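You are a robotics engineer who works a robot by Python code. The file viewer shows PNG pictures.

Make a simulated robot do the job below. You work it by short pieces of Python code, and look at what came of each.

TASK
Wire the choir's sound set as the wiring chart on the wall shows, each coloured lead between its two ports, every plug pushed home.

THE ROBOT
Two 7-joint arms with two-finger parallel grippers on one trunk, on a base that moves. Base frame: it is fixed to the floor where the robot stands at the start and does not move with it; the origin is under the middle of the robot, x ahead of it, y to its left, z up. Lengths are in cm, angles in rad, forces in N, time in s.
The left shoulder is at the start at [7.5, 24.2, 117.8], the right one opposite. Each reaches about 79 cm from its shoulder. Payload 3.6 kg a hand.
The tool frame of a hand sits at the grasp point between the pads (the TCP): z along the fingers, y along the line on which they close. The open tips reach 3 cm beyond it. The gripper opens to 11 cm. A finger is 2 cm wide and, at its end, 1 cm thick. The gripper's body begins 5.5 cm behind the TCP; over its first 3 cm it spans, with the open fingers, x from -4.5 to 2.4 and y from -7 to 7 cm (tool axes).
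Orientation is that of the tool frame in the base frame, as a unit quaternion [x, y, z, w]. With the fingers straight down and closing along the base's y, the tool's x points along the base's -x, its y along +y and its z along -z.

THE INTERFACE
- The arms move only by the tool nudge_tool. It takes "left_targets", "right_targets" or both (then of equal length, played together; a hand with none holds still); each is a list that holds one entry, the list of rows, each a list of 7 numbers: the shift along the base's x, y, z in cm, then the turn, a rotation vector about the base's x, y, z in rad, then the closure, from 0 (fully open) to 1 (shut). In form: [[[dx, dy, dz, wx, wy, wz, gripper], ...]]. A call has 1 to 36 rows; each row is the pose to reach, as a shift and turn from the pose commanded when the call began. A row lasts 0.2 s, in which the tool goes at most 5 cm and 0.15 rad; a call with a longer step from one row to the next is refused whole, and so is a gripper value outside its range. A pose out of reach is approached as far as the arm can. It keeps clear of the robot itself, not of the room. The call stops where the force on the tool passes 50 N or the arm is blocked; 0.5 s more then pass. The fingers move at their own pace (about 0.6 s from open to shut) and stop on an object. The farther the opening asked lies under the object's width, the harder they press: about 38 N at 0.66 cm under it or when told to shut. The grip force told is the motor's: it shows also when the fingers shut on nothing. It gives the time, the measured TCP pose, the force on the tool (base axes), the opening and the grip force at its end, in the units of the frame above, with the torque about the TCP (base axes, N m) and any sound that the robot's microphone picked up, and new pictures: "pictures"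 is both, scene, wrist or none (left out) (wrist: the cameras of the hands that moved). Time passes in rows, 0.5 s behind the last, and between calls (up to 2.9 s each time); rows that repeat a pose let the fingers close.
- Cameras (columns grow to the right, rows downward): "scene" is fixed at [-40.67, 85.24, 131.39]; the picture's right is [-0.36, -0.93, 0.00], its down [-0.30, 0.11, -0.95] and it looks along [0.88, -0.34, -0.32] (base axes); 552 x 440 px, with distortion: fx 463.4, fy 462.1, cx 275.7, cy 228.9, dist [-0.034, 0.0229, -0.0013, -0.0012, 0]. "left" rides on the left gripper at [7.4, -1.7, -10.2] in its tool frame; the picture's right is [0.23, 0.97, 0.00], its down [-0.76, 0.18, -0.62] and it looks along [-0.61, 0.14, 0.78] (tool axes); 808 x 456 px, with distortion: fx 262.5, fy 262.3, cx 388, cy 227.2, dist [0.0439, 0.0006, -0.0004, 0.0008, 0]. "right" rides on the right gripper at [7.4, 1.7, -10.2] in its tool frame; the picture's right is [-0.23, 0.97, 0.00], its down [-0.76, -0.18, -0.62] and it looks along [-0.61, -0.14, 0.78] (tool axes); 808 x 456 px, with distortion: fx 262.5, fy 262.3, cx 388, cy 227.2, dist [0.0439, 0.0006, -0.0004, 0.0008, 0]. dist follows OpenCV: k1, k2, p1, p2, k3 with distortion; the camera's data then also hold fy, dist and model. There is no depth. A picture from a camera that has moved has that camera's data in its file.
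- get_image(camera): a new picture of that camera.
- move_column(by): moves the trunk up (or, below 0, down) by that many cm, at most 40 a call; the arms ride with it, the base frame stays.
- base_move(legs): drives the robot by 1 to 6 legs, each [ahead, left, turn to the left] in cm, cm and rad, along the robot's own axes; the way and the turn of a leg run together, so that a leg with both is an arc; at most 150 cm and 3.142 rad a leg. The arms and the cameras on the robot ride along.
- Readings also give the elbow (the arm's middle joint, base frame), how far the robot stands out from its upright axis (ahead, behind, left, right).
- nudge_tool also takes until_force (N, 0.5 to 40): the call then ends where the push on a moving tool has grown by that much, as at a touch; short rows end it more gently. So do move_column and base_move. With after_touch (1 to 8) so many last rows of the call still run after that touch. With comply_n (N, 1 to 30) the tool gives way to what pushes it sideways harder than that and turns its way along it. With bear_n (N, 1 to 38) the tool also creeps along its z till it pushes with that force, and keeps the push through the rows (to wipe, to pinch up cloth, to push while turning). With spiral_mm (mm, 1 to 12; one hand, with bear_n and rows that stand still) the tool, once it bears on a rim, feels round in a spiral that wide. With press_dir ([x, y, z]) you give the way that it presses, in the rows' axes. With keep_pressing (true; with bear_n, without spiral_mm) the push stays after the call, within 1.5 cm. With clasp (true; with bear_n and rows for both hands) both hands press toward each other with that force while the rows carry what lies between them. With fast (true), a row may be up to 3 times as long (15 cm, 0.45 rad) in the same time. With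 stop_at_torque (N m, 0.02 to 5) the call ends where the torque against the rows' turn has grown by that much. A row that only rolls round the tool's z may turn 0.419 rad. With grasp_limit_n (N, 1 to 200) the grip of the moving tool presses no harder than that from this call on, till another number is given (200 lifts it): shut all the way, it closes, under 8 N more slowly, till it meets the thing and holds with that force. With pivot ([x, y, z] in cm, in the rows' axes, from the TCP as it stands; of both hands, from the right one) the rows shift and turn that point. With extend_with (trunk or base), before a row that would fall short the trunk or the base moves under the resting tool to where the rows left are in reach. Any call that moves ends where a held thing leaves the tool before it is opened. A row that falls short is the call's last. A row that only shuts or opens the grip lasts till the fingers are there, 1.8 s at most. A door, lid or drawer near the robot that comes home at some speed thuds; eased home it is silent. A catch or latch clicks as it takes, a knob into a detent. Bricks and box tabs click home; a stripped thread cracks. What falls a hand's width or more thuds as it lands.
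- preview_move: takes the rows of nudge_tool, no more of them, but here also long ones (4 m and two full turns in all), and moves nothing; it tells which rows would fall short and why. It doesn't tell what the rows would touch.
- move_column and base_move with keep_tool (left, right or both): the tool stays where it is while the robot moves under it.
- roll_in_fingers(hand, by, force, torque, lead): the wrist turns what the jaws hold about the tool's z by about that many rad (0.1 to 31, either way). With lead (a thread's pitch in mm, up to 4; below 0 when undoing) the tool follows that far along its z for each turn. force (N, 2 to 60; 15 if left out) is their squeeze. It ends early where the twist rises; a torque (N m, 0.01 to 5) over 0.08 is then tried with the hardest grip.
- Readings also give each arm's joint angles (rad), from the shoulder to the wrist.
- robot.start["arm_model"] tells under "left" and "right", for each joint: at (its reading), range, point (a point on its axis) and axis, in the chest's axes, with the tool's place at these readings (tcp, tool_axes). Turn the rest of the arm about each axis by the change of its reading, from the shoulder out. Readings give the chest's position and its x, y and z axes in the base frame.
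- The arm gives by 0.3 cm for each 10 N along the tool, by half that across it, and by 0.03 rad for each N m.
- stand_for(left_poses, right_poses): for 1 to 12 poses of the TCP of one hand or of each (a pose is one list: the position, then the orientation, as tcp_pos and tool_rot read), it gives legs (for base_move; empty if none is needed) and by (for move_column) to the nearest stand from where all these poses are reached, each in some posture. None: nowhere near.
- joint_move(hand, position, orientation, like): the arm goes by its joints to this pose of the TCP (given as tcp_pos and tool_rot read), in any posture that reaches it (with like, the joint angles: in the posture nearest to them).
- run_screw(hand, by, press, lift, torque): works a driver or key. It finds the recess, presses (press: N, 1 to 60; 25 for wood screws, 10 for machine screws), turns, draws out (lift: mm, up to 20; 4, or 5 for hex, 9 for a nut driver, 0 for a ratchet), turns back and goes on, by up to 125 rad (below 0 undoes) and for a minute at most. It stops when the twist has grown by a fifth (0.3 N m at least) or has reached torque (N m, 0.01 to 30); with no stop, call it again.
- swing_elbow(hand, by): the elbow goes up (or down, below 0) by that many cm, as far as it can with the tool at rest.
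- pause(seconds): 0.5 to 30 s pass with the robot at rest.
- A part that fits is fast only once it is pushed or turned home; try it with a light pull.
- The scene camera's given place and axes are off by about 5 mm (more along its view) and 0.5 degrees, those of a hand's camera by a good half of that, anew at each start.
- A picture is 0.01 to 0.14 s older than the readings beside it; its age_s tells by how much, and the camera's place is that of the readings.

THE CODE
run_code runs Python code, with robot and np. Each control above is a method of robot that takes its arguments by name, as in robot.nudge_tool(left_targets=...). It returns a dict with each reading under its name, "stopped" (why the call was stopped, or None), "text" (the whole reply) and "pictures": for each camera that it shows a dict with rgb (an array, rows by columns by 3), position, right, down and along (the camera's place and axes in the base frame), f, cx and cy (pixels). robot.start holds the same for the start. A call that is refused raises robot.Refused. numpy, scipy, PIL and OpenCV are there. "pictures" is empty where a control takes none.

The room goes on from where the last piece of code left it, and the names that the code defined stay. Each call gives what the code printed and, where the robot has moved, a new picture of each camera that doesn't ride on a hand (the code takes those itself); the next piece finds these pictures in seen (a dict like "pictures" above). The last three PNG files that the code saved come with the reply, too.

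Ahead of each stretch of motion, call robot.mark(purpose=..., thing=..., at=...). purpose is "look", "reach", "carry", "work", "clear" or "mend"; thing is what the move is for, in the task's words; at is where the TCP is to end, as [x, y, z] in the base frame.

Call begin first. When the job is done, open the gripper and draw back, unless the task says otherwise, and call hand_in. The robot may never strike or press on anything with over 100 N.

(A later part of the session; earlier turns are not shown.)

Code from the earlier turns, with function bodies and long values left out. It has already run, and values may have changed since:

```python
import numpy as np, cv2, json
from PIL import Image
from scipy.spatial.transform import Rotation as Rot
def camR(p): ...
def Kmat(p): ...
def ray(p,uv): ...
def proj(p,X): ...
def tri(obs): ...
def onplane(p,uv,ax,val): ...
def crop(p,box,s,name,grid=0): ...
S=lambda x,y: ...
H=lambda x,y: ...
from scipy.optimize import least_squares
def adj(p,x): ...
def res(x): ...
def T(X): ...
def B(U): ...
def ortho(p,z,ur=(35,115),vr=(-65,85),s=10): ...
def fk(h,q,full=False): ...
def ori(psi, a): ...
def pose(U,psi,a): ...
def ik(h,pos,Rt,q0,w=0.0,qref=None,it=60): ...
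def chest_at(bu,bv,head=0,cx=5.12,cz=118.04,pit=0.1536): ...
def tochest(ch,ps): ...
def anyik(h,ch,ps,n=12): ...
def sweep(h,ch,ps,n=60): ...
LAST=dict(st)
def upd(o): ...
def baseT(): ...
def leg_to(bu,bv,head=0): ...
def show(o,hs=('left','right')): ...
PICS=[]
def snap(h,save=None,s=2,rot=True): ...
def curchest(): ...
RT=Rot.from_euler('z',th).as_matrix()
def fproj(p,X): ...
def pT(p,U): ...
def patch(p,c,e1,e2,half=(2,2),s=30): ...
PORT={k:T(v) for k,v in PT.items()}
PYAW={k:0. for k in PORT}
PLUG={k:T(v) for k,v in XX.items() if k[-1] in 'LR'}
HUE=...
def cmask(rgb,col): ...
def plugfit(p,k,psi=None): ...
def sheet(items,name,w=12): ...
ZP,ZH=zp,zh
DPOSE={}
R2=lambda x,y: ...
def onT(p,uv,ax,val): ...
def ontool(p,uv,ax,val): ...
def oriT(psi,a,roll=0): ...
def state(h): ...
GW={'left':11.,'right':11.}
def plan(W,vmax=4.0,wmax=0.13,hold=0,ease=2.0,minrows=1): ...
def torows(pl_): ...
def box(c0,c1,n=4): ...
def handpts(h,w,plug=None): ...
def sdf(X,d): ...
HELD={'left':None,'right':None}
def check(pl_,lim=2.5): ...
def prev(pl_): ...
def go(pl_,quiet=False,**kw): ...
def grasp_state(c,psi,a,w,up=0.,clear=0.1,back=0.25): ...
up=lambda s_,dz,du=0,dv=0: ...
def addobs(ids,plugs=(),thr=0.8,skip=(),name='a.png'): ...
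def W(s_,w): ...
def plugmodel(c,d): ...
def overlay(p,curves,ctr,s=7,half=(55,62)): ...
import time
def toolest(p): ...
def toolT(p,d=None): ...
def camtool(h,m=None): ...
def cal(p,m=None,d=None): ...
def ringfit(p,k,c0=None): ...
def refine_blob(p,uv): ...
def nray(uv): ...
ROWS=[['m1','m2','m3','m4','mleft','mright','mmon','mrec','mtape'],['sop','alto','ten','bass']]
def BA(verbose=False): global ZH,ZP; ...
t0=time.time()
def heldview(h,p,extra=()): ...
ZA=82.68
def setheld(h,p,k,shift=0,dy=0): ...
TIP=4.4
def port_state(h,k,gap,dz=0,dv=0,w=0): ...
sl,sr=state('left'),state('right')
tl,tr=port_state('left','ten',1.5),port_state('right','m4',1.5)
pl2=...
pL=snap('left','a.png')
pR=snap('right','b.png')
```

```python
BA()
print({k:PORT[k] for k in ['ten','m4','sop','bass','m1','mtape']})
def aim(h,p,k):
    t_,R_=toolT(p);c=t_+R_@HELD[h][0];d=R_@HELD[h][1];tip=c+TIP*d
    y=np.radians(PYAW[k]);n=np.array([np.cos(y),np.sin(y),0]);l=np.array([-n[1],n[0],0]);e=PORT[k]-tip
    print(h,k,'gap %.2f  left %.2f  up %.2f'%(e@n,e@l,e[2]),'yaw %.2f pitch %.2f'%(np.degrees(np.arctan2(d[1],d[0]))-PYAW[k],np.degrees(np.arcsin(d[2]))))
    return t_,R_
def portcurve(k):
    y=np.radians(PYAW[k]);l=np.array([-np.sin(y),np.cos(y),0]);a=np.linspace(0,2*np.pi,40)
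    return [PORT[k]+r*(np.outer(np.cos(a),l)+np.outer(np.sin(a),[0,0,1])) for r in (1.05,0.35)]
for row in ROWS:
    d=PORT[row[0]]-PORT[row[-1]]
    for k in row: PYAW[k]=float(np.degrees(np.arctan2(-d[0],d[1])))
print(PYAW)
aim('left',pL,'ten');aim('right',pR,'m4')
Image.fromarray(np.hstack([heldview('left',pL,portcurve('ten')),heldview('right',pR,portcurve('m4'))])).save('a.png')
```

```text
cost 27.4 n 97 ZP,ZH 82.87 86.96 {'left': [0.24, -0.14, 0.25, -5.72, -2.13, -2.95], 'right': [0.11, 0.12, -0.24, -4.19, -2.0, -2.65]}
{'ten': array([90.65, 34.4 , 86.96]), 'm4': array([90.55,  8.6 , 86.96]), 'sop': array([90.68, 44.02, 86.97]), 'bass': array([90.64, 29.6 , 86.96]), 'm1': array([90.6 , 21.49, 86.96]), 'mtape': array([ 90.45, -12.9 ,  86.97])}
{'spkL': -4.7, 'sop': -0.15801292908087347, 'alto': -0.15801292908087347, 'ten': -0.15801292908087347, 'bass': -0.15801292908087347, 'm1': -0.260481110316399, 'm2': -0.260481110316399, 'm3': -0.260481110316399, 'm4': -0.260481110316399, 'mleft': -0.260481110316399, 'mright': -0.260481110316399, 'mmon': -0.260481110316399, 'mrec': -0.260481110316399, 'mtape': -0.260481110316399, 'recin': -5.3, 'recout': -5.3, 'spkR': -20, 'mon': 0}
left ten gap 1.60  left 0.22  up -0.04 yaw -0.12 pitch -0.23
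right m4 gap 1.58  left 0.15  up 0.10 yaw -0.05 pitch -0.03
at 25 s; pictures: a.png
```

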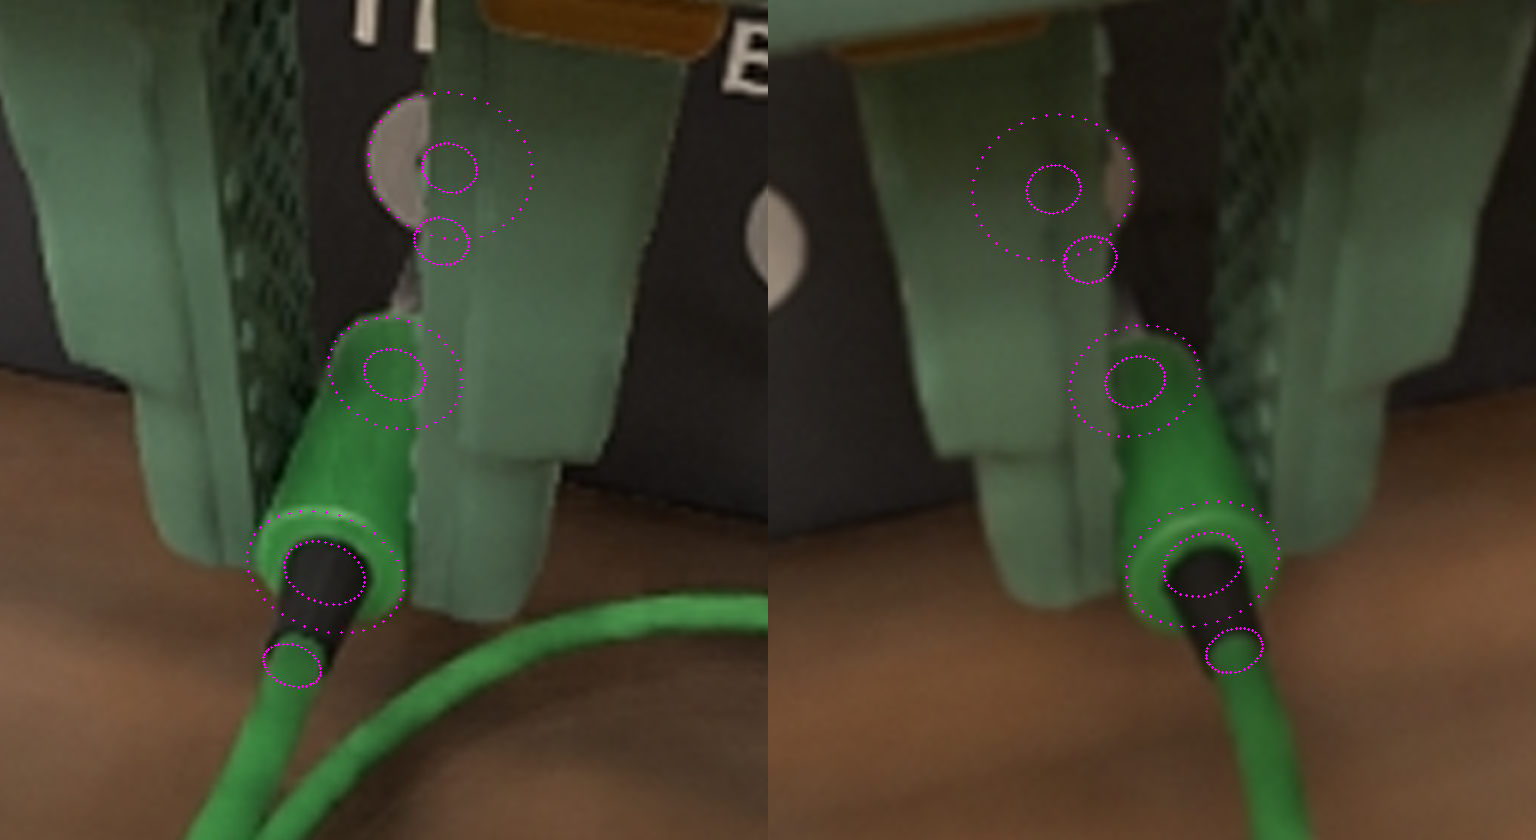

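```python
def fix(h,p):
    t_,R_=toolT(p);LAST[h+'_tcp_pos']=list(RT@t_);LAST[h+'_tool_rot']=list(Rot.from_matrix(RT@R_).as_quat())
def feed(h,k,g0,g1,step=0.25,hold=0,**kw):
    s0=state(h);a=port_state(h,k,g0,**kw);n=max(1,int(np.ceil(abs(g0-g1)/step)))
    return np.array([(s0+a)/2*[1,1,1,1,1,1,0],a]+[port_state(h,k,g,**kw) for g in np.linspace(g0,g1,n+1)[1:]]+[port_state(h,k,g1,**kw)]*hold)
def depth(h,k):
    s_=state(h);R=oriT(*s_[3:6]);tip=s_[:3]+R.apply(HELD[h][0]+TIP*HELD[h][1]);y=np.radians(PYAW[k]);n=np.array([np.cos(y),np.sin(y),0]);l=np.array([-n[1],n[0],0]);e=tip-PORT[k]
    return np.array([e@n,e@l,e[2]])
HELD['left'][0][1]=0.0;HELD['right'][0][:]+=[0.04,0.01,0.03]
fix('left',pL);fix('right',pR)
robot.mark(purpose='work',thing='green plug into RECEIVER TEN',at=list(map(float,B(port_state('left','ten',-2.9)[:3]))))
keepR=(LAST['right_tcp_pos'],LAST['right_tool_rot'])
o=go({'left':feed('left','ten',0.7,-3.0,0.2,hold=2)},until_force=6);print(o['text']);print(depth('left','ten'))
p=snap('left','a.png');Image.fromarray(heldview('left',p,portcurve('ten'))).save('b.png')
```

```text
t 29.0 stopped: stopped in row 17 (left hand): the force on the tool changed by as much as was asked; the commanded pose now lies on the row's line, as far along as the tool got
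left T [86.97 34.5  89.31] psi,tilt,roll [-0.62 18.18  0.03] F [1.47 0.9  1.1 ] w 1.23 ff 37.8 q [ 1.71  0.03 -1.97  0.89 -1.93  1.23 -2.56] el [ 59.96  52.92 116.08]
time: 29.0
left_tcp_pos: [66.55, 65.77, 89.31]
left_tool_rot: [-0.192, 0.969, 0.031, 0.155]
left_force: [1.0, 1.4, 1.1]
left_torque: [0.05, -0.08, 0.08]
left_grip_width: 1.23
left_finger_force: 37.8
left_joint angles: [1.71, 0.026, -1.969, 0.892, -1.932, 1.23, -2.559]
left_elbow: [34.48, 72.16, 116.08]
right_tcp_pos: [73.35, 40.59, 89.51]
right_tool_rot: [-0.192, 0.963, 0.04, 0.186]
right_force: [-0.4, 0.3, -0.4]
right_torque: [0.0, 0.0, -0.01]
right_grip_width: 1.22
right_finger_force: 38.1
right_joint angles: [1.843, 0.592, -2.098, 1.482, -2.061, 1.04, -2.381]
right_elbow: [55.7, 13.69, 119.36]
left joints allow a turn about the tool's z of: [0.349, -5.76]
trunk travel left (down, up): [-29.1, 47.2]
robot x, y, heading: [7.9, 36.1, 0.404]
stands out: [68.0, 32.2, 30.5, 47.3]
chest position: [13.12, 38.48, 117.76]
chest axes: [[0.906, 0.3935, -0.1559], [-0.3983, 0.9172, 0.0001], [0.143, 0.062, 0.9878]]
stopped in row 17 (left hand): the force on the tool changed by as much as was asked; the commanded pose now lies on the row's line, as far along as the tool got
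[ 1.75  0.04 -0.23]
at 29 s; pictures: scene, a.png, b.png
```

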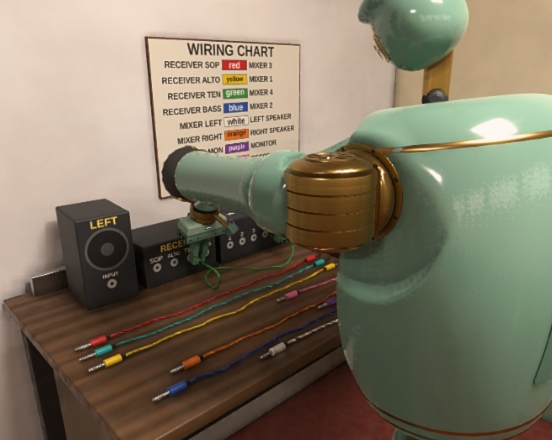

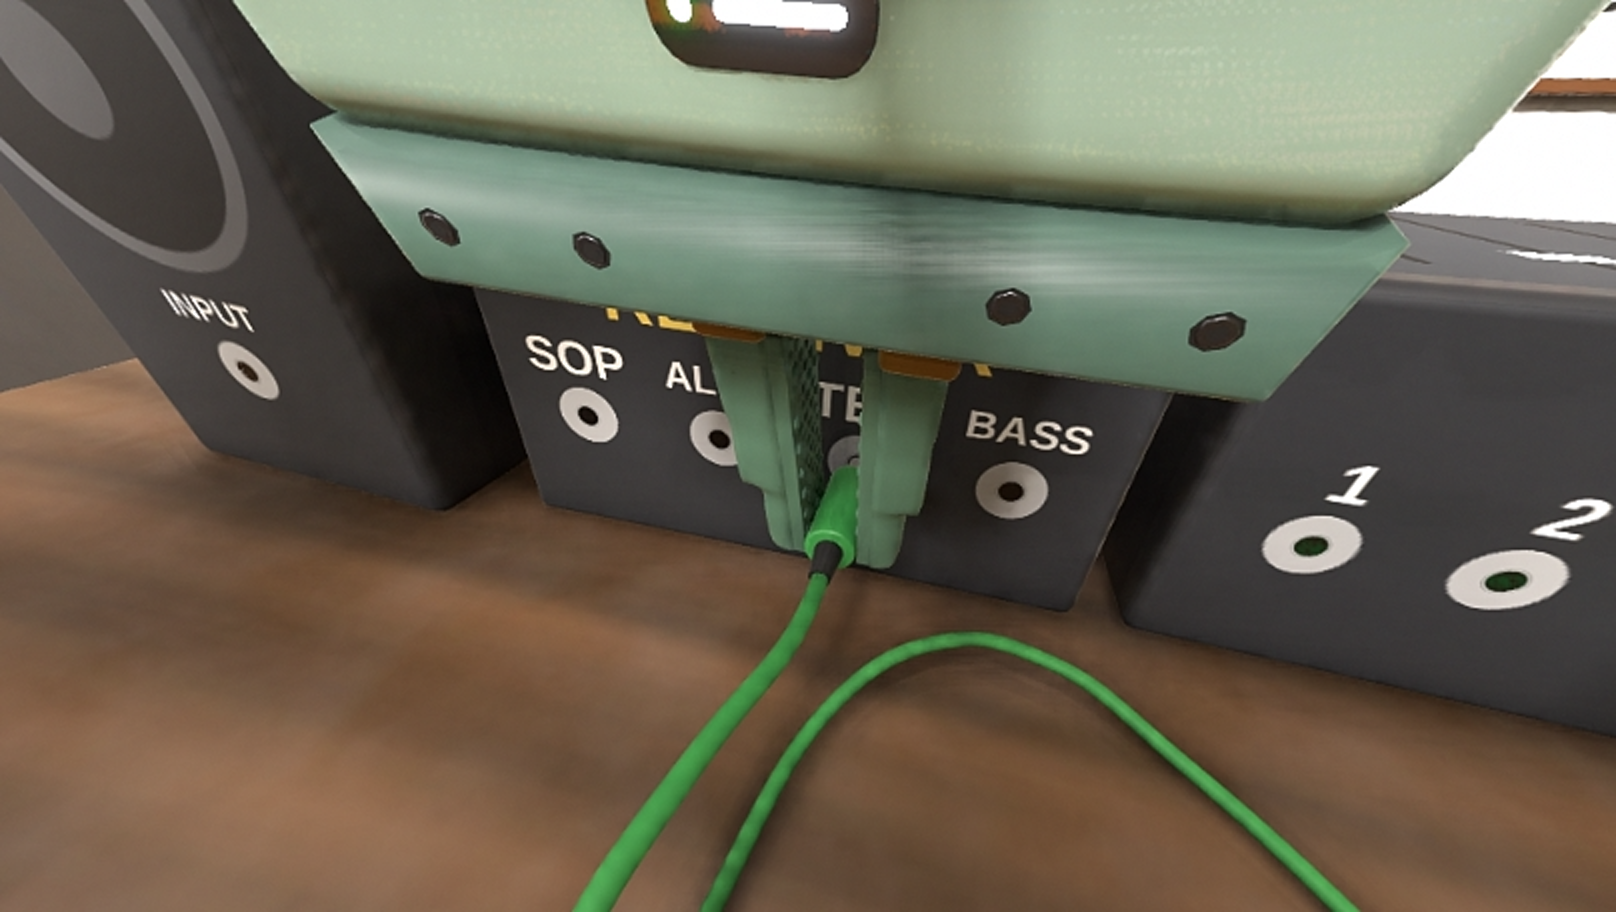

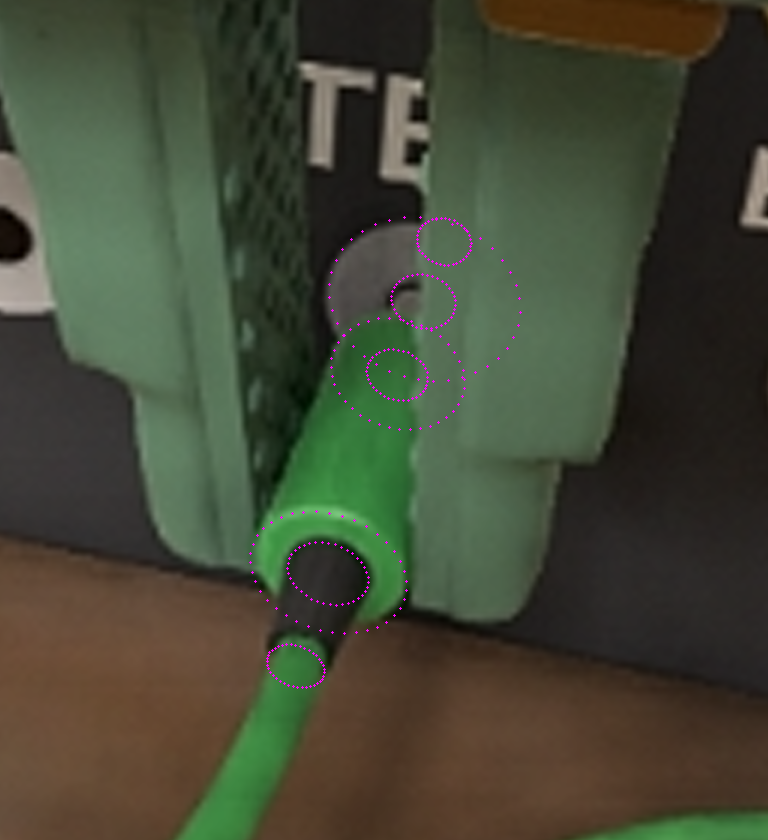

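```python
def loc(p,keys=None,thr=0.6,name=None):
    it=[];ob={}
    for k in (keys or PORT):
        r=ringfit(p,k)
        if r and r[1]>thr and 0.95<r[4]<1.15: ob[k]=r[0];it.append((f"{p['id']} {k} {r[1]:.2f}",r[3]))
    if name: sheet(it,name)
    if not ob: print('no rings');return {}
    X=np.array([PORT[k] for k in ob]);uv=np.array(list(ob.values()))
    f=lambda d:np.r_[((pT(cal(p,None,d),X)-uv)/0.3).ravel(),d[:3]/0.07,d[3:]/0.001]
    s=least_squares(f,np.zeros(6),loss='soft_l1',x_scale=[.1,.1,.1,.001,.001,.001]);DPOSE[p['id']]=s.x
    print('loc',p['id'],list(ob),'d',s.x[:3],'rms px %.2f'%(np.sqrt((f(s.x)[:-6]**2).mean())*0.3));return ob
loc(p);aim('left',p,'ten');fix('left',p)
def push(h,k,dist,step=0.15,hold=0,dz=0,dv=0):
    s0=state(h);y=np.radians(PYAW[k]);n=np.array([np.cos(y),np.sin(y),0]);l=np.array([-n[1],n[0],0]);N=max(1,int(np.ceil(abs(dist)/step)))
    return np.array([s0+np.r_[n*dist*min(i,N)/N+(l*dv+[0,0,dz])*min(1,i/2),0,0,0,0] for i in range(1,N+1+hold)])
o=go({'left':push('left','ten',1.8,0.12,hold=2,dz=0.08)},until_force=22);print(o['text']);print(depth('left','ten'))
p=snap('left','a.png');loc(p);aim('left',p,'ten');Image.fromarray(heldview('left',p,portcurve('ten'))).save('b.png')
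```

```text
loc 13 ['spkL', 'sop', 'bass', 'm1', 'm2'] d [ 0.03 -0.01  0.08] rms px 0.07
left ten gap -1.74  left -0.02  up 0.06 yaw -0.41 pitch 0.29
t 32.7 stopped: None
left T [88.09 34.52 89.47] psi,tilt,roll [-0.28 17.26  0.05] F [-15.58   1.95   0.7 ] w 1.23 ff 38.2 q [ 1.68 -0.04 -1.95  0.72 -1.88  1.26 -2.69] el [ 59.85  50.93 114.72]
heard snap
time: 32.7
left_tcp_pos: [67.57, 66.23, 89.47]
left_tool_rot: [-0.195, 0.969, 0.03, 0.147]
left_force: [-15.1, -4.3, 0.7]
left_mean force: [-15.34, -3.26, 0.2]
left_torque: [-0.03, 0.34, 0.12]
left_grip_width: 1.23
left_finger_force: 38.2
left_joint angles: [1.679, -0.04, -1.953, 0.719, -1.883, 1.26, -2.688]
left_elbow: [35.16, 70.29, 114.72]
right_tcp_pos: [73.2, 40.59, 89.62]
right_tool_rot: [-0.194, 0.962, 0.04, 0.186]
right_force: [-1.2, 0.3, -0.1]
right_mean force: [0.12, -0.1, -0.15]
right_torque: [-0.01, 0.04, 0.01]
right_grip_width: 1.22
right_finger_force: 38.1
right_joint angles: [1.843, 0.592, -2.098, 1.482, -2.061, 1.04, -2.381]
right_elbow: [55.7, 13.69, 119.36]
left joints allow a turn about the tool's z of: [0.349, -5.934]
trunk travel left (down, up): [-29.1, 47.2]
robot x, y, heading: [7.88, 36.1, 0.404]
stands out: [69.3, 32.2, 30.1, 47.3]
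chest position: [12.94, 38.41, 117.84]
chest axes: [[0.9062, 0.3938, -0.1542], [-0.3986, 0.9171, -0.0002], [0.1414, 0.0617, 0.988]]
heard: snap
[ 2.83  0.1  -0.15]
loc 14 ['spkL', 'sop', 'alto', 'bass', 'm1', 'm2'] d [ 0.07 -0.13  0.05] rms px 0.10
left ten gap -2.88  left 0.00  up 0.07 yaw -0.19 pitch -0.61
at 33 s; pictures: scene, a.png, b.png
```

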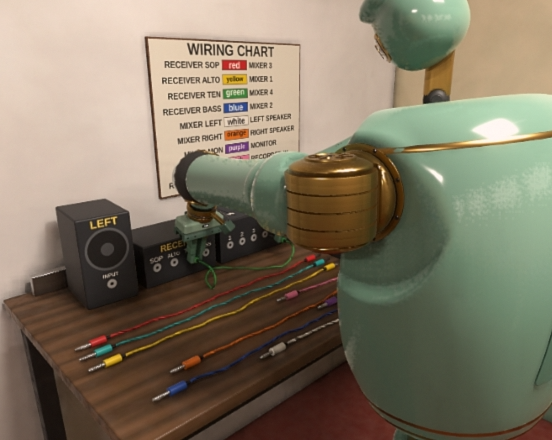

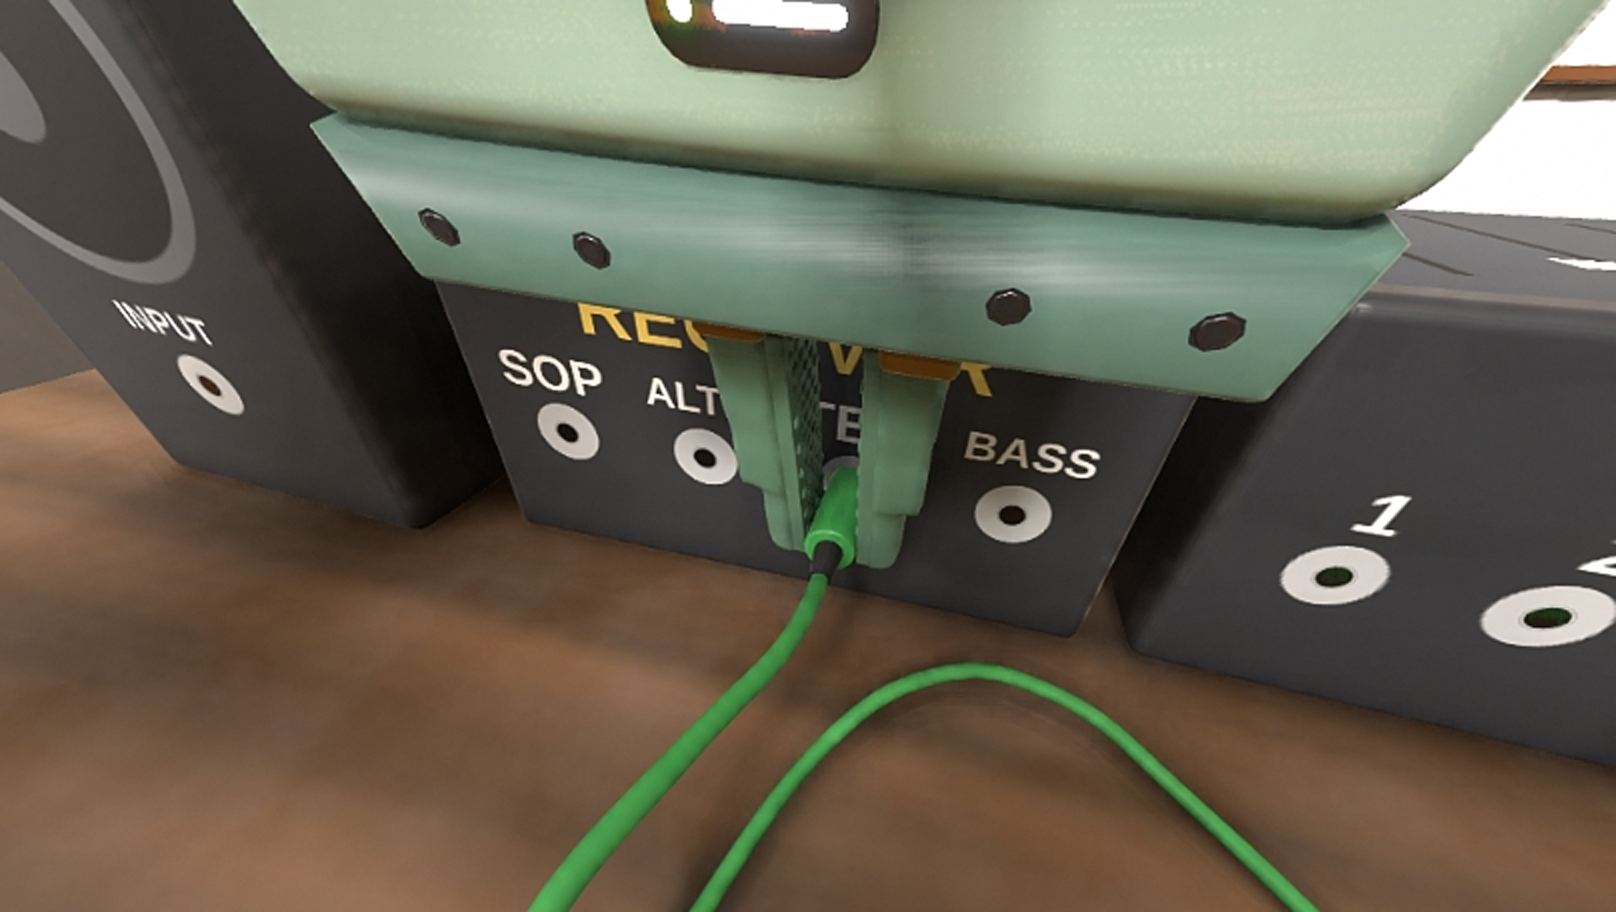

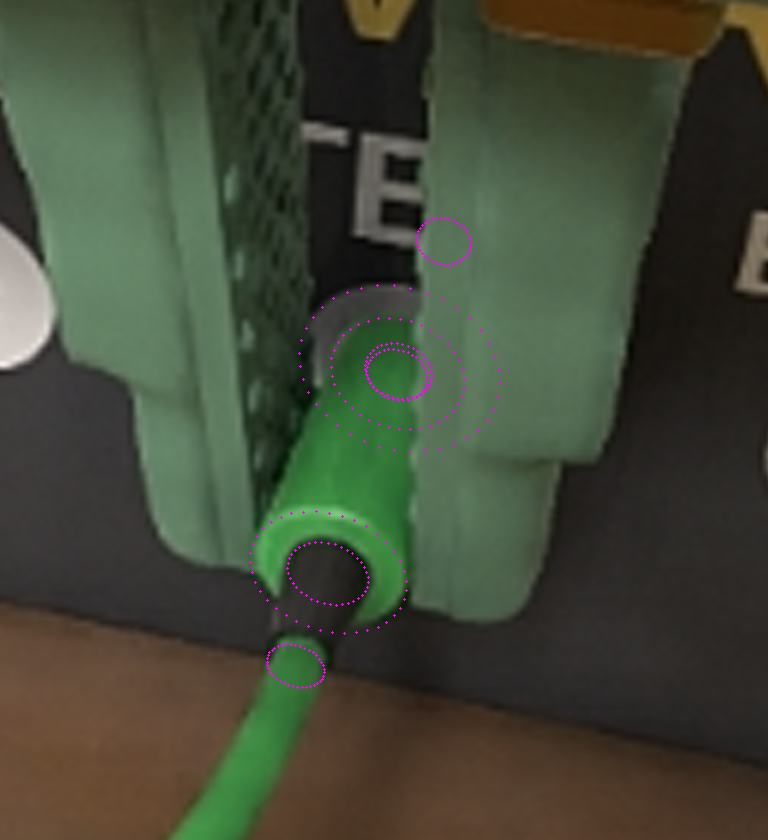

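```python
def mf(o,h): return T(o.get(h+'_mean force',o[h+'_force']))
o=go({'left':push('left','ten',-0.8,0.3,hold=3)},quiet=True);print(o['stopped'],mf(o,'left'),depth('left','ten'))
p=snap('left');loc(p);aim('left',p,'ten')
pR=snap('right');loc(pR);aim('right',pR,'m4');fix('right',pR)
robot.mark(purpose='work',thing='green plug into MIXER 4',at=list(map(float,B(port_state('right','m4',-2.9)[:3]))))
o=go({'right':feed('right','m4',0.7,-1.2,0.25)},until_force=6);print(depth('right','m4'))
pR=snap('right');loc(pR);aim('right',pR,'m4');Image.fromarray(np.hstack([heldview('left',p,portcurve('ten')),heldview('right',pR,portcurve('m4'))])).save('b.png')
```

```text
None [ 2.82 -0.33 -0.93] [ 2.93  0.15 -0.07]
loc 15 ['spkL', 'sop', 'alto', 'bass', 'm1', 'm2'] d [ 0.   -0.13  0.  ] rms px 0.10
left ten gap -2.88  left 0.01  up 0.05 yaw -0.42 pitch 0.17
loc 16 ['bass', 'm1', 'm2', 'm3', 'mright', 'mmon', 'mrec', 'mtape'] d [-0.12 -0.05 -0.02] rms px 0.08
right m4 gap 1.58  left 0.16  up 0.14 yaw -0.05 pitch -0.03
t 36.3 stopped: None
right T [86.21  8.75 89.54] psi,tilt,roll [-0.21 21.98 -0.08] F [-2.48 -0.47 -0.6 ] w 1.22 ff 38.2 q [ 1.81  0.53 -2.08  1.33 -1.99  1.04 -2.49] el [ 57.42  -7.01 118.58]
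[ 1.3   0.04 -0.05]
loc 17 ['bass', 'm1', 'm2', 'm3', 'mright', 'mmon', 'mrec', 'mtape'] d [-0.17 -0.02  0.02] rms px 0.10
right m4 gap -1.11  left 0.02  up 0.02 yaw 0.02 pitch 0.01
at 36 s; pictures: scene, b.png
```

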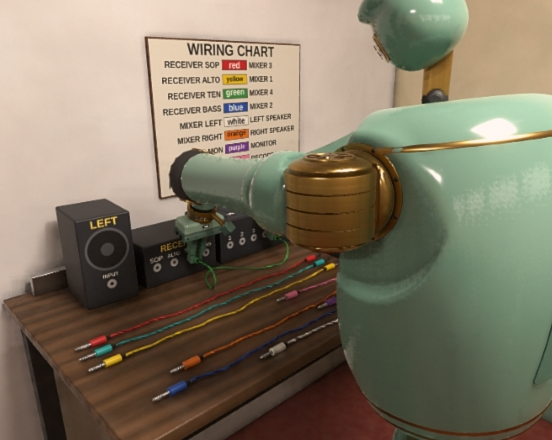

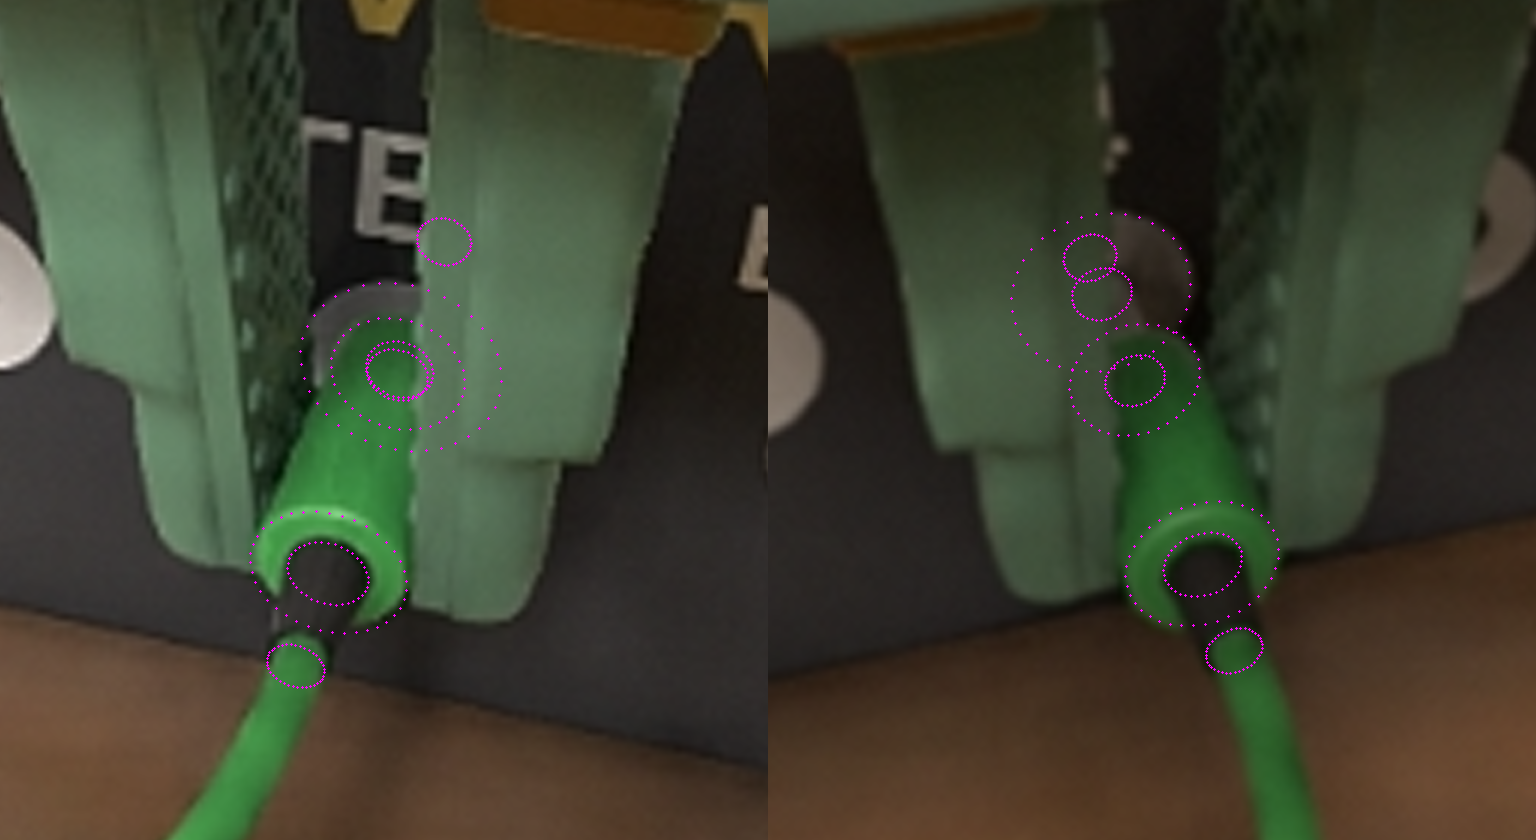

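```python
fix('right',pR)
o=go({'right':push('right','m4',2.3,0.2,hold=2)},until_force=22);print(mf(o,'right'))
pR=snap('right');loc(pR);aim('right',pR,'m4')
F=-mf(o,'right')[0]
if 'snap' in str(o.get('heard')):
    o=go({'right':push('right','m4',-(F+3)/26,0.3,hold=3)},quiet=True);print(o['stopped'],mf(o,'right'))
    pR=snap('right','a.png');loc(pR);aim('right',pR,'m4')
Image.fromarray(heldview('right',pR,portcurve('m4'))).save('b.png')
```

```text
t 39.3 stopped: None
right T [88.08  8.82 89.69] psi,tilt,roll [-0.21 21.48 -0.22] F [-10.25  -0.86   0.3 ] w 1.22 ff 37.9 q [ 1.78  0.47 -2.05  1.19 -1.92  1.05 -2.6 ] el [ 58.31  -5.64 117.76]
heard snap
[-10.52  -1.3    0.18]
loc 18 ['m1', 'm2', 'm3', 'mleft', 'mright', 'mmon', 'mrec', 'mtape'] d [-0.11 -0.1  -0.09] rms px 0.05
right m4 gap -3.07  left 0.02  up 0.06 yaw -0.14 pitch -0.46
None [ 2.49 -1.74 -1.95]
loc 19 ['m1', 'm2', 'm3', 'mleft', 'mright', 'mmon', 'mrec', 'mtape'] d [-0.1  -0.02 -0.08] rms px 0.05
right m4 gap -3.07  left 0.02  up 0.03 yaw -0.07 pitch 0.25
at 40 s; pictures: scene, a.png, b.png
```

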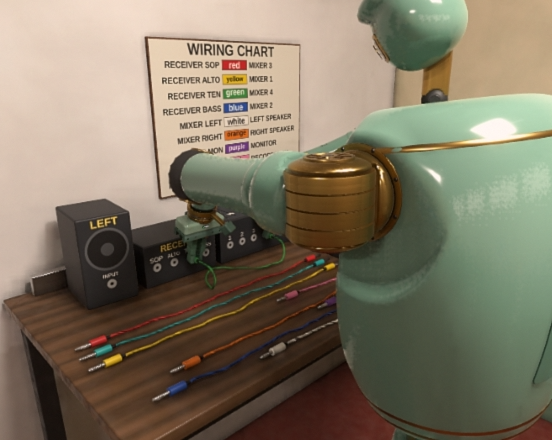

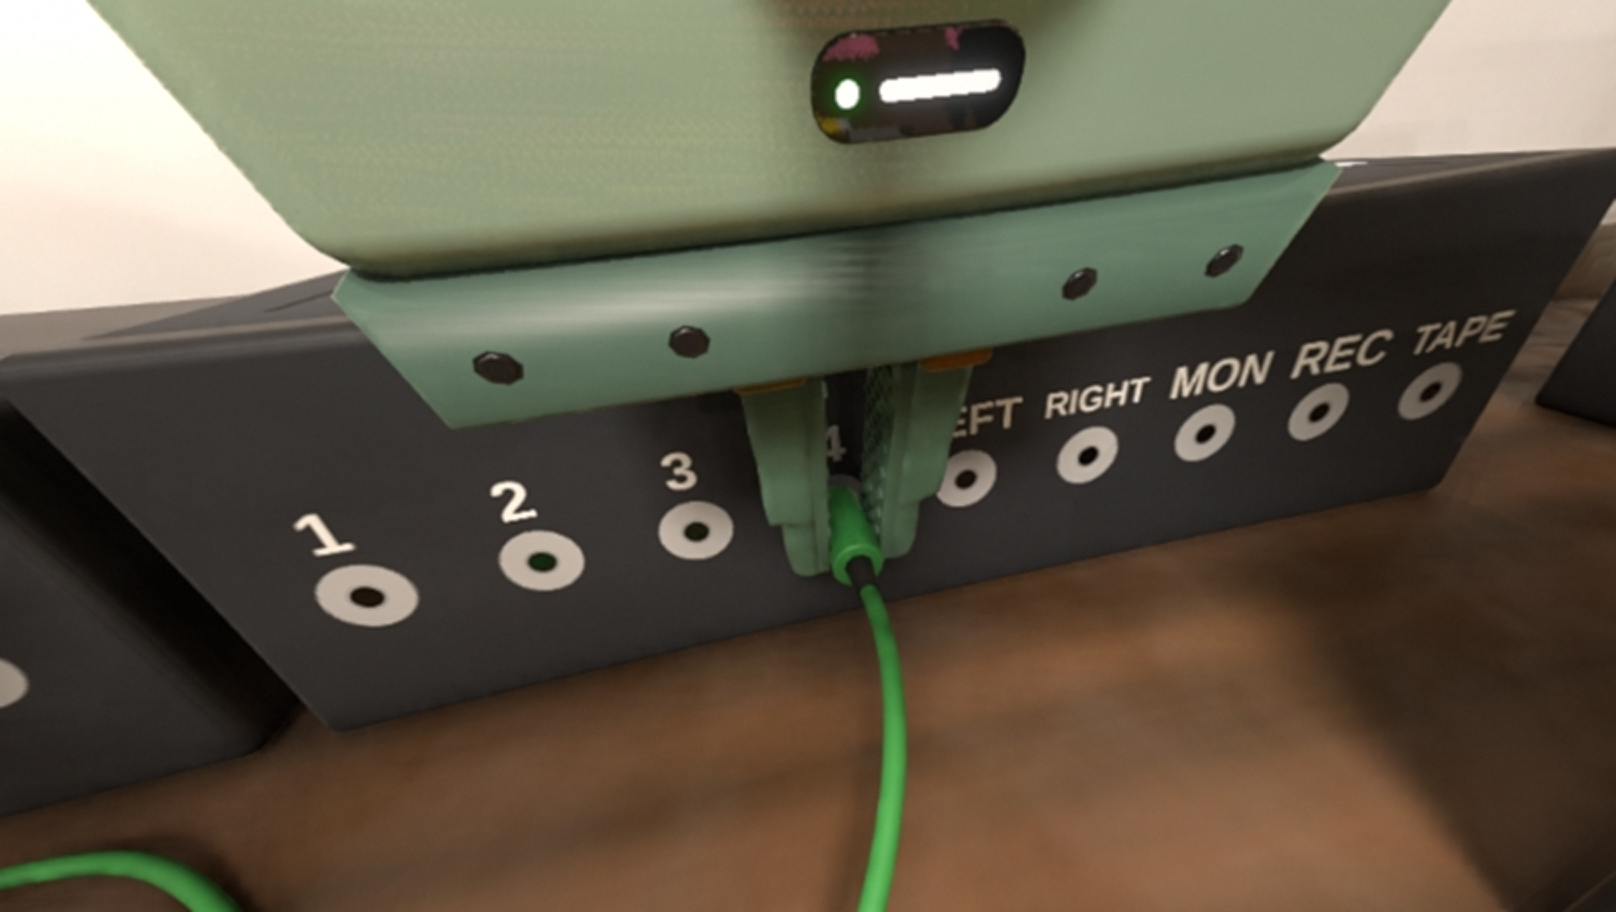

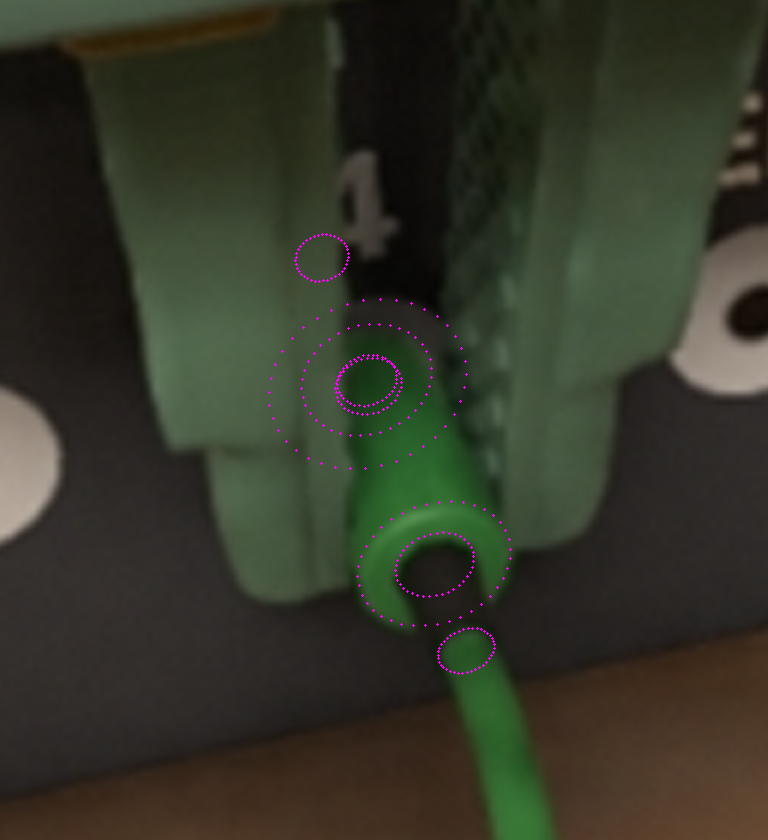

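```python
def cat(*ps):
    return {h:np.vstack([p[h] for p in ps]) for h in ps[0]}
def release(hs,w=3.0,n=2): return {h:np.array([W(state(h),w)]*n) for h in hs}
def off(h,w=3.0,dz=3.2,back=1.0):
    s_=W(state(h),w);y=np.radians(s_[3]);return up(s_,dz,-back*np.cos(y),-back*np.sin(y))
def planw(Wp,w0=None,**kw):
    old=dict(GW)
    if w0: GW.update(w0)
    r=plan(Wp,**kw);GW.update(old);return r
HELD['left']=HELD['right']=None
def grasp_state(c,psi,a,w,up=0.,clear=0.1,back=0.25):
    d=np.array([np.cos(np.radians(psi)),np.sin(np.radians(psi)),0]);ar=np.radians(a)
    p_=np.array(c,float)-d*(back+3*np.sin(ar));p_[2]=82.0+clear+3*np.cos(ar)+np.sin(ar)+up
    return np.r_[p_,psi,a,0,w]
gl=grasp_state(PLUG['redL'],90,18,3.0);gr=grasp_state(PLUG['redR'],-90,18,3.0)
pl=cat(release(['left','right']),planw({'left':[off('left'),[81,46,97,35,18,0,3],[76,62,94,82,18,0,3],up(gl,4.5)],'right':[off('right'),[82,8.5,96.5,-35,20,0,3],[76.5,7,94,-82,18,0,3],up(gr,4.5)]},{'left':3,'right':3}))
if 'every row' in prev(pl):
    robot.mark(purpose='reach',thing='red lead, both plugs',at=list(map(float,B(gl[:3]))))
    go(pl);pL=snap('left','a.png');pR=snap('right','b.png')
```

```text
rows 20 {('left', 'fing', 'rcv'): (0.4, 0), ('right', 'body', 'mix'): (2.2, 1), ('right', 'fing', 'mix'): (0.2, 1), 'hands': (13.5, 0)}
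every row is in reach
t 45.8 stopped: None
left T [75.46 64.89 89.74] psi,tilt,roll [89.81 18.06  0.26] F [-0.58 -0.84  0.8 ] w 3.03 ff 0.0 q [ 1.9   0.72 -2.16  1.51 -2.11  1.58 -1.26] el [ 53.68  73.27 120.44]
right T [75.53  6.59 89.84] psi,tilt,roll [-89.81  17.83  -0.09] F [-0.36  0.69  0.1 ] w 3.01 ff 0.1 q [ 1.87  0.52 -2.11  1.52 -2.08  1.64 -1.07] el [ 57.61  -6.65 120.28]
at 46 s; pictures: scene, a.png, b.png
```

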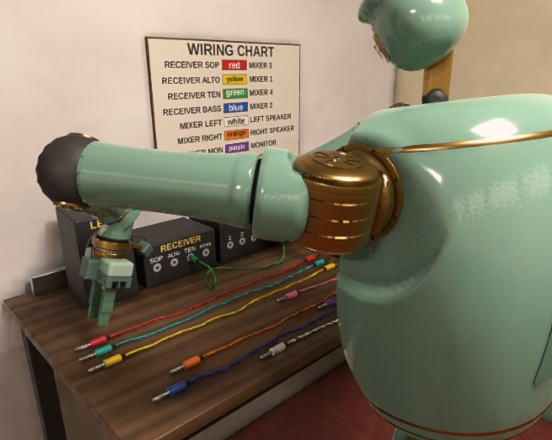

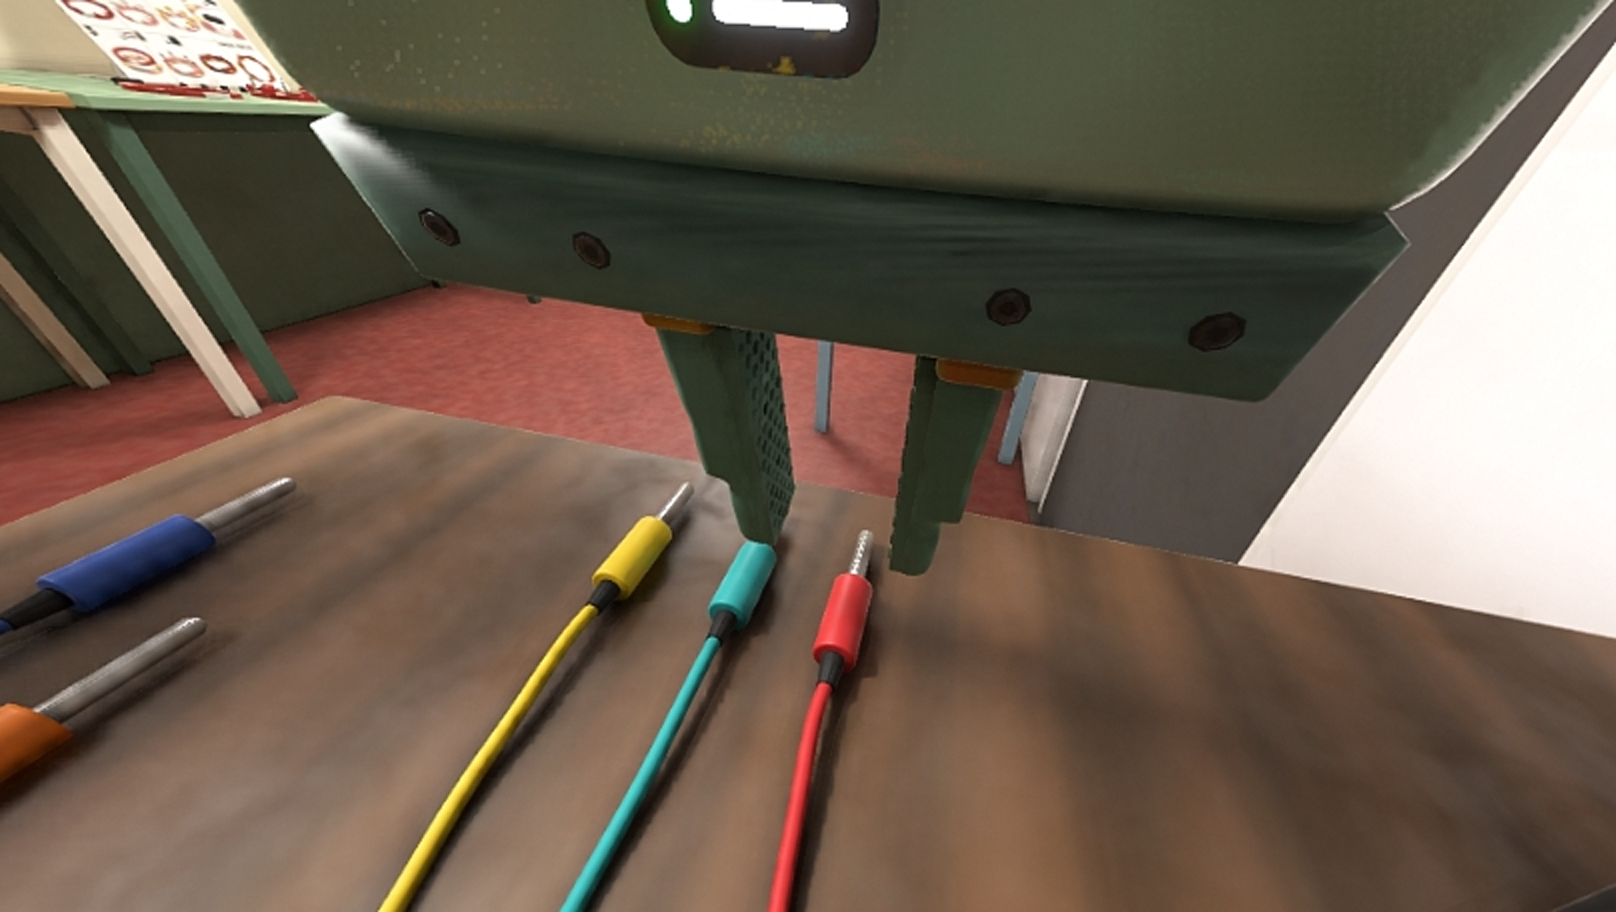

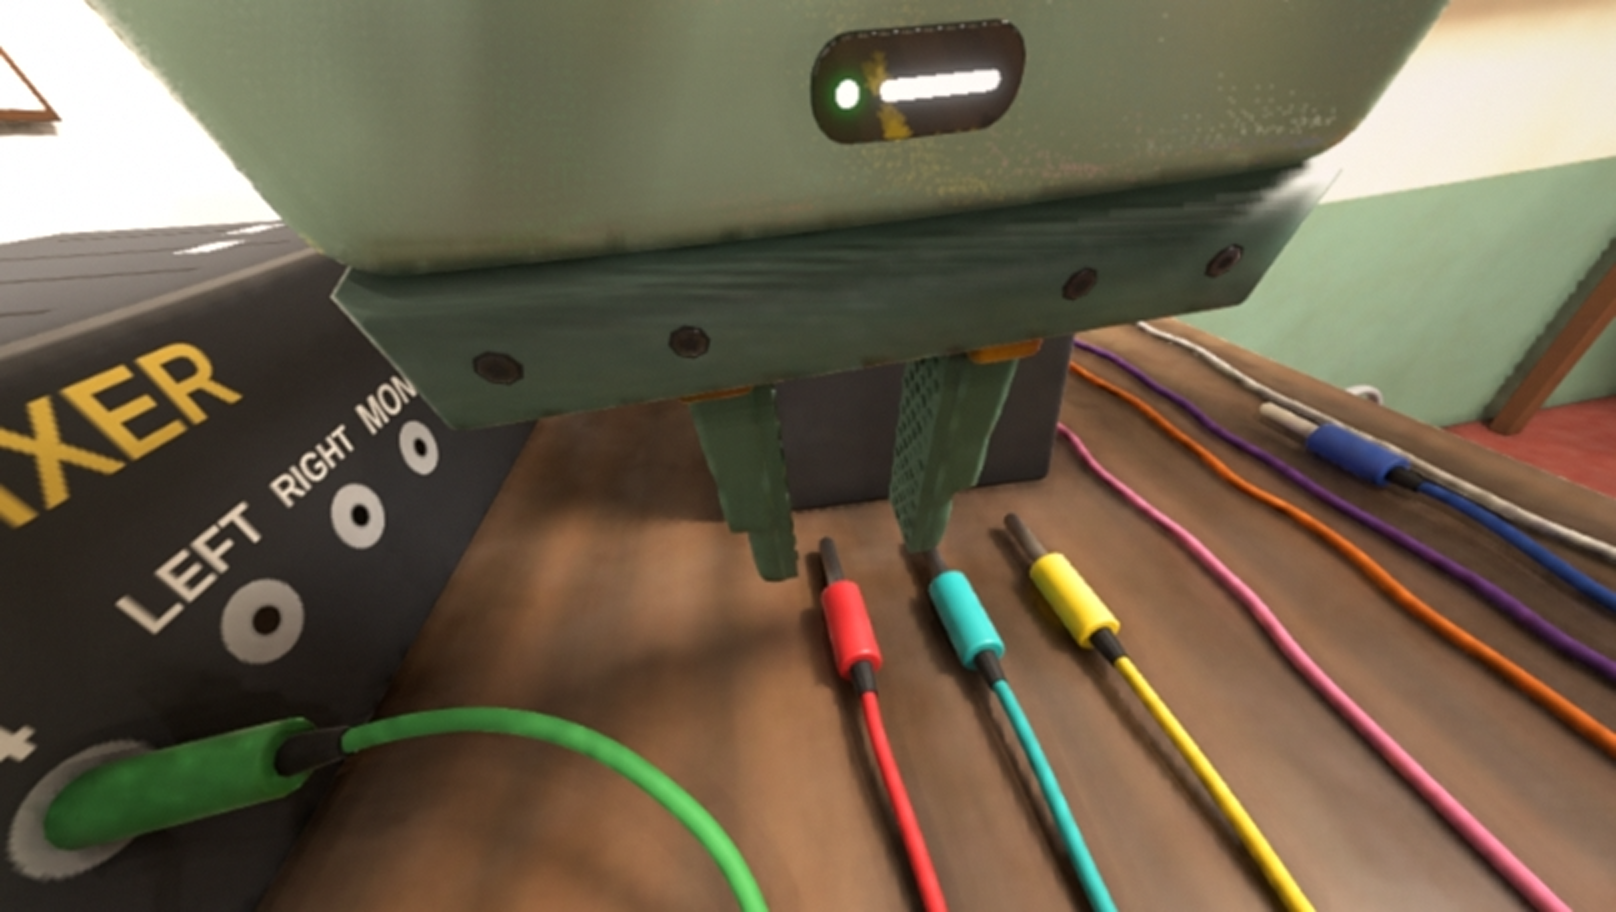

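```python
def plugfit2(p,k,psi):
    """fit the plug body's outline on the table; returns centre, heading"""
    q=cal(p);c0=PLUG[k].copy();c0[2]=ZA;uv0=pT(q,c0)[0];s=4;hf=60;x0,y0=int(uv0[0])-hf,int(uv0[1])-hf
    im=cv2.warpAffine(p['rgb'],np.array([[s,0,-s*x0],[0,s,-s*y0]],float),(2*hf*s,2*hf*s),flags=cv2.INTER_CUBIC)
    hsv=cv2.cvtColor(im,cv2.COLOR_RGB2HSV).astype(int);col=k[:-1]
    if col=='white': m=(hsv[...,1]<55)&(hsv[...,2]>110)
    else:
        h,dh,s_=HUE[col];m=(np.abs((hsv[...,0]-h+90)%180-90)<=dh)&(hsv[...,1]>s_)&(hsv[...,2]>(80 if col in('orange','pink','yellow') else 45))
    mf_=cv2.GaussianBlur(m.astype('f4'),(0,0),2)-0.5
    def sc(x):
        d=[np.cos(np.radians(x[2])),np.sin(np.radians(x[2])),0];c=np.array([x[0],x[1],ZA]);cs=plugmodel(c,d)
        a=np.zeros(m.shape,'u1');hl=lambda pts:cv2.convexHull(np.round((pT(q,pts)-[x0,y0])*s*16).astype('i4'))
        cv2.fillConvexPoly(a,hl(np.vstack(cs[:2])),255,cv2.LINE_AA,4);cv2.fillConvexPoly(a,hl(np.vstack(cs[2:4])),0,cv2.LINE_AA,4)
        return -(a/255.*mf_).sum()
    from scipy.optimize import minimize
    x=np.array([c0[0],c0[1],psi]);r=minimize(sc,x,method='Nelder-Mead',options=dict(initial_simplex=[x,x+[.4,0,0],x+[0,.4,0],x+[0,0,5]],xatol=0.01,fatol=1))
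    c=np.array([r.x[0],r.x[1],ZA]);print(k,'was',PLUG[k][:2],'now',c[:2],'psi %.1f'%r.x[2],'score %.0f'%-r.fun)
    return c,r.x[2],overlay(p,plugmodel(c,[np.cos(np.radians(r.x[2])),np.sin(np.radians(r.x[2])),0]),c,4,(60,70))
loc(pR)
cl,al,i1=plugfit2(pL,'redL',90);cr,ar,i2=plugfit2(pR,'redR',-90)
Image.fromarray(np.hstack([i1,i2])).save('a.png')
```

```text
loc 21 ['mleft', 'mright', 'mmon'] d [-0.05 -0.03 -0.02] rms px 0.05
redL was [75.7  66.19] now [75.75 66.08] psi 90.8 score 6609
redR was [75.5   5.48] now [75.5  5.5] psi -90.2 score 7077
at 46 s; pictures: a.png
```

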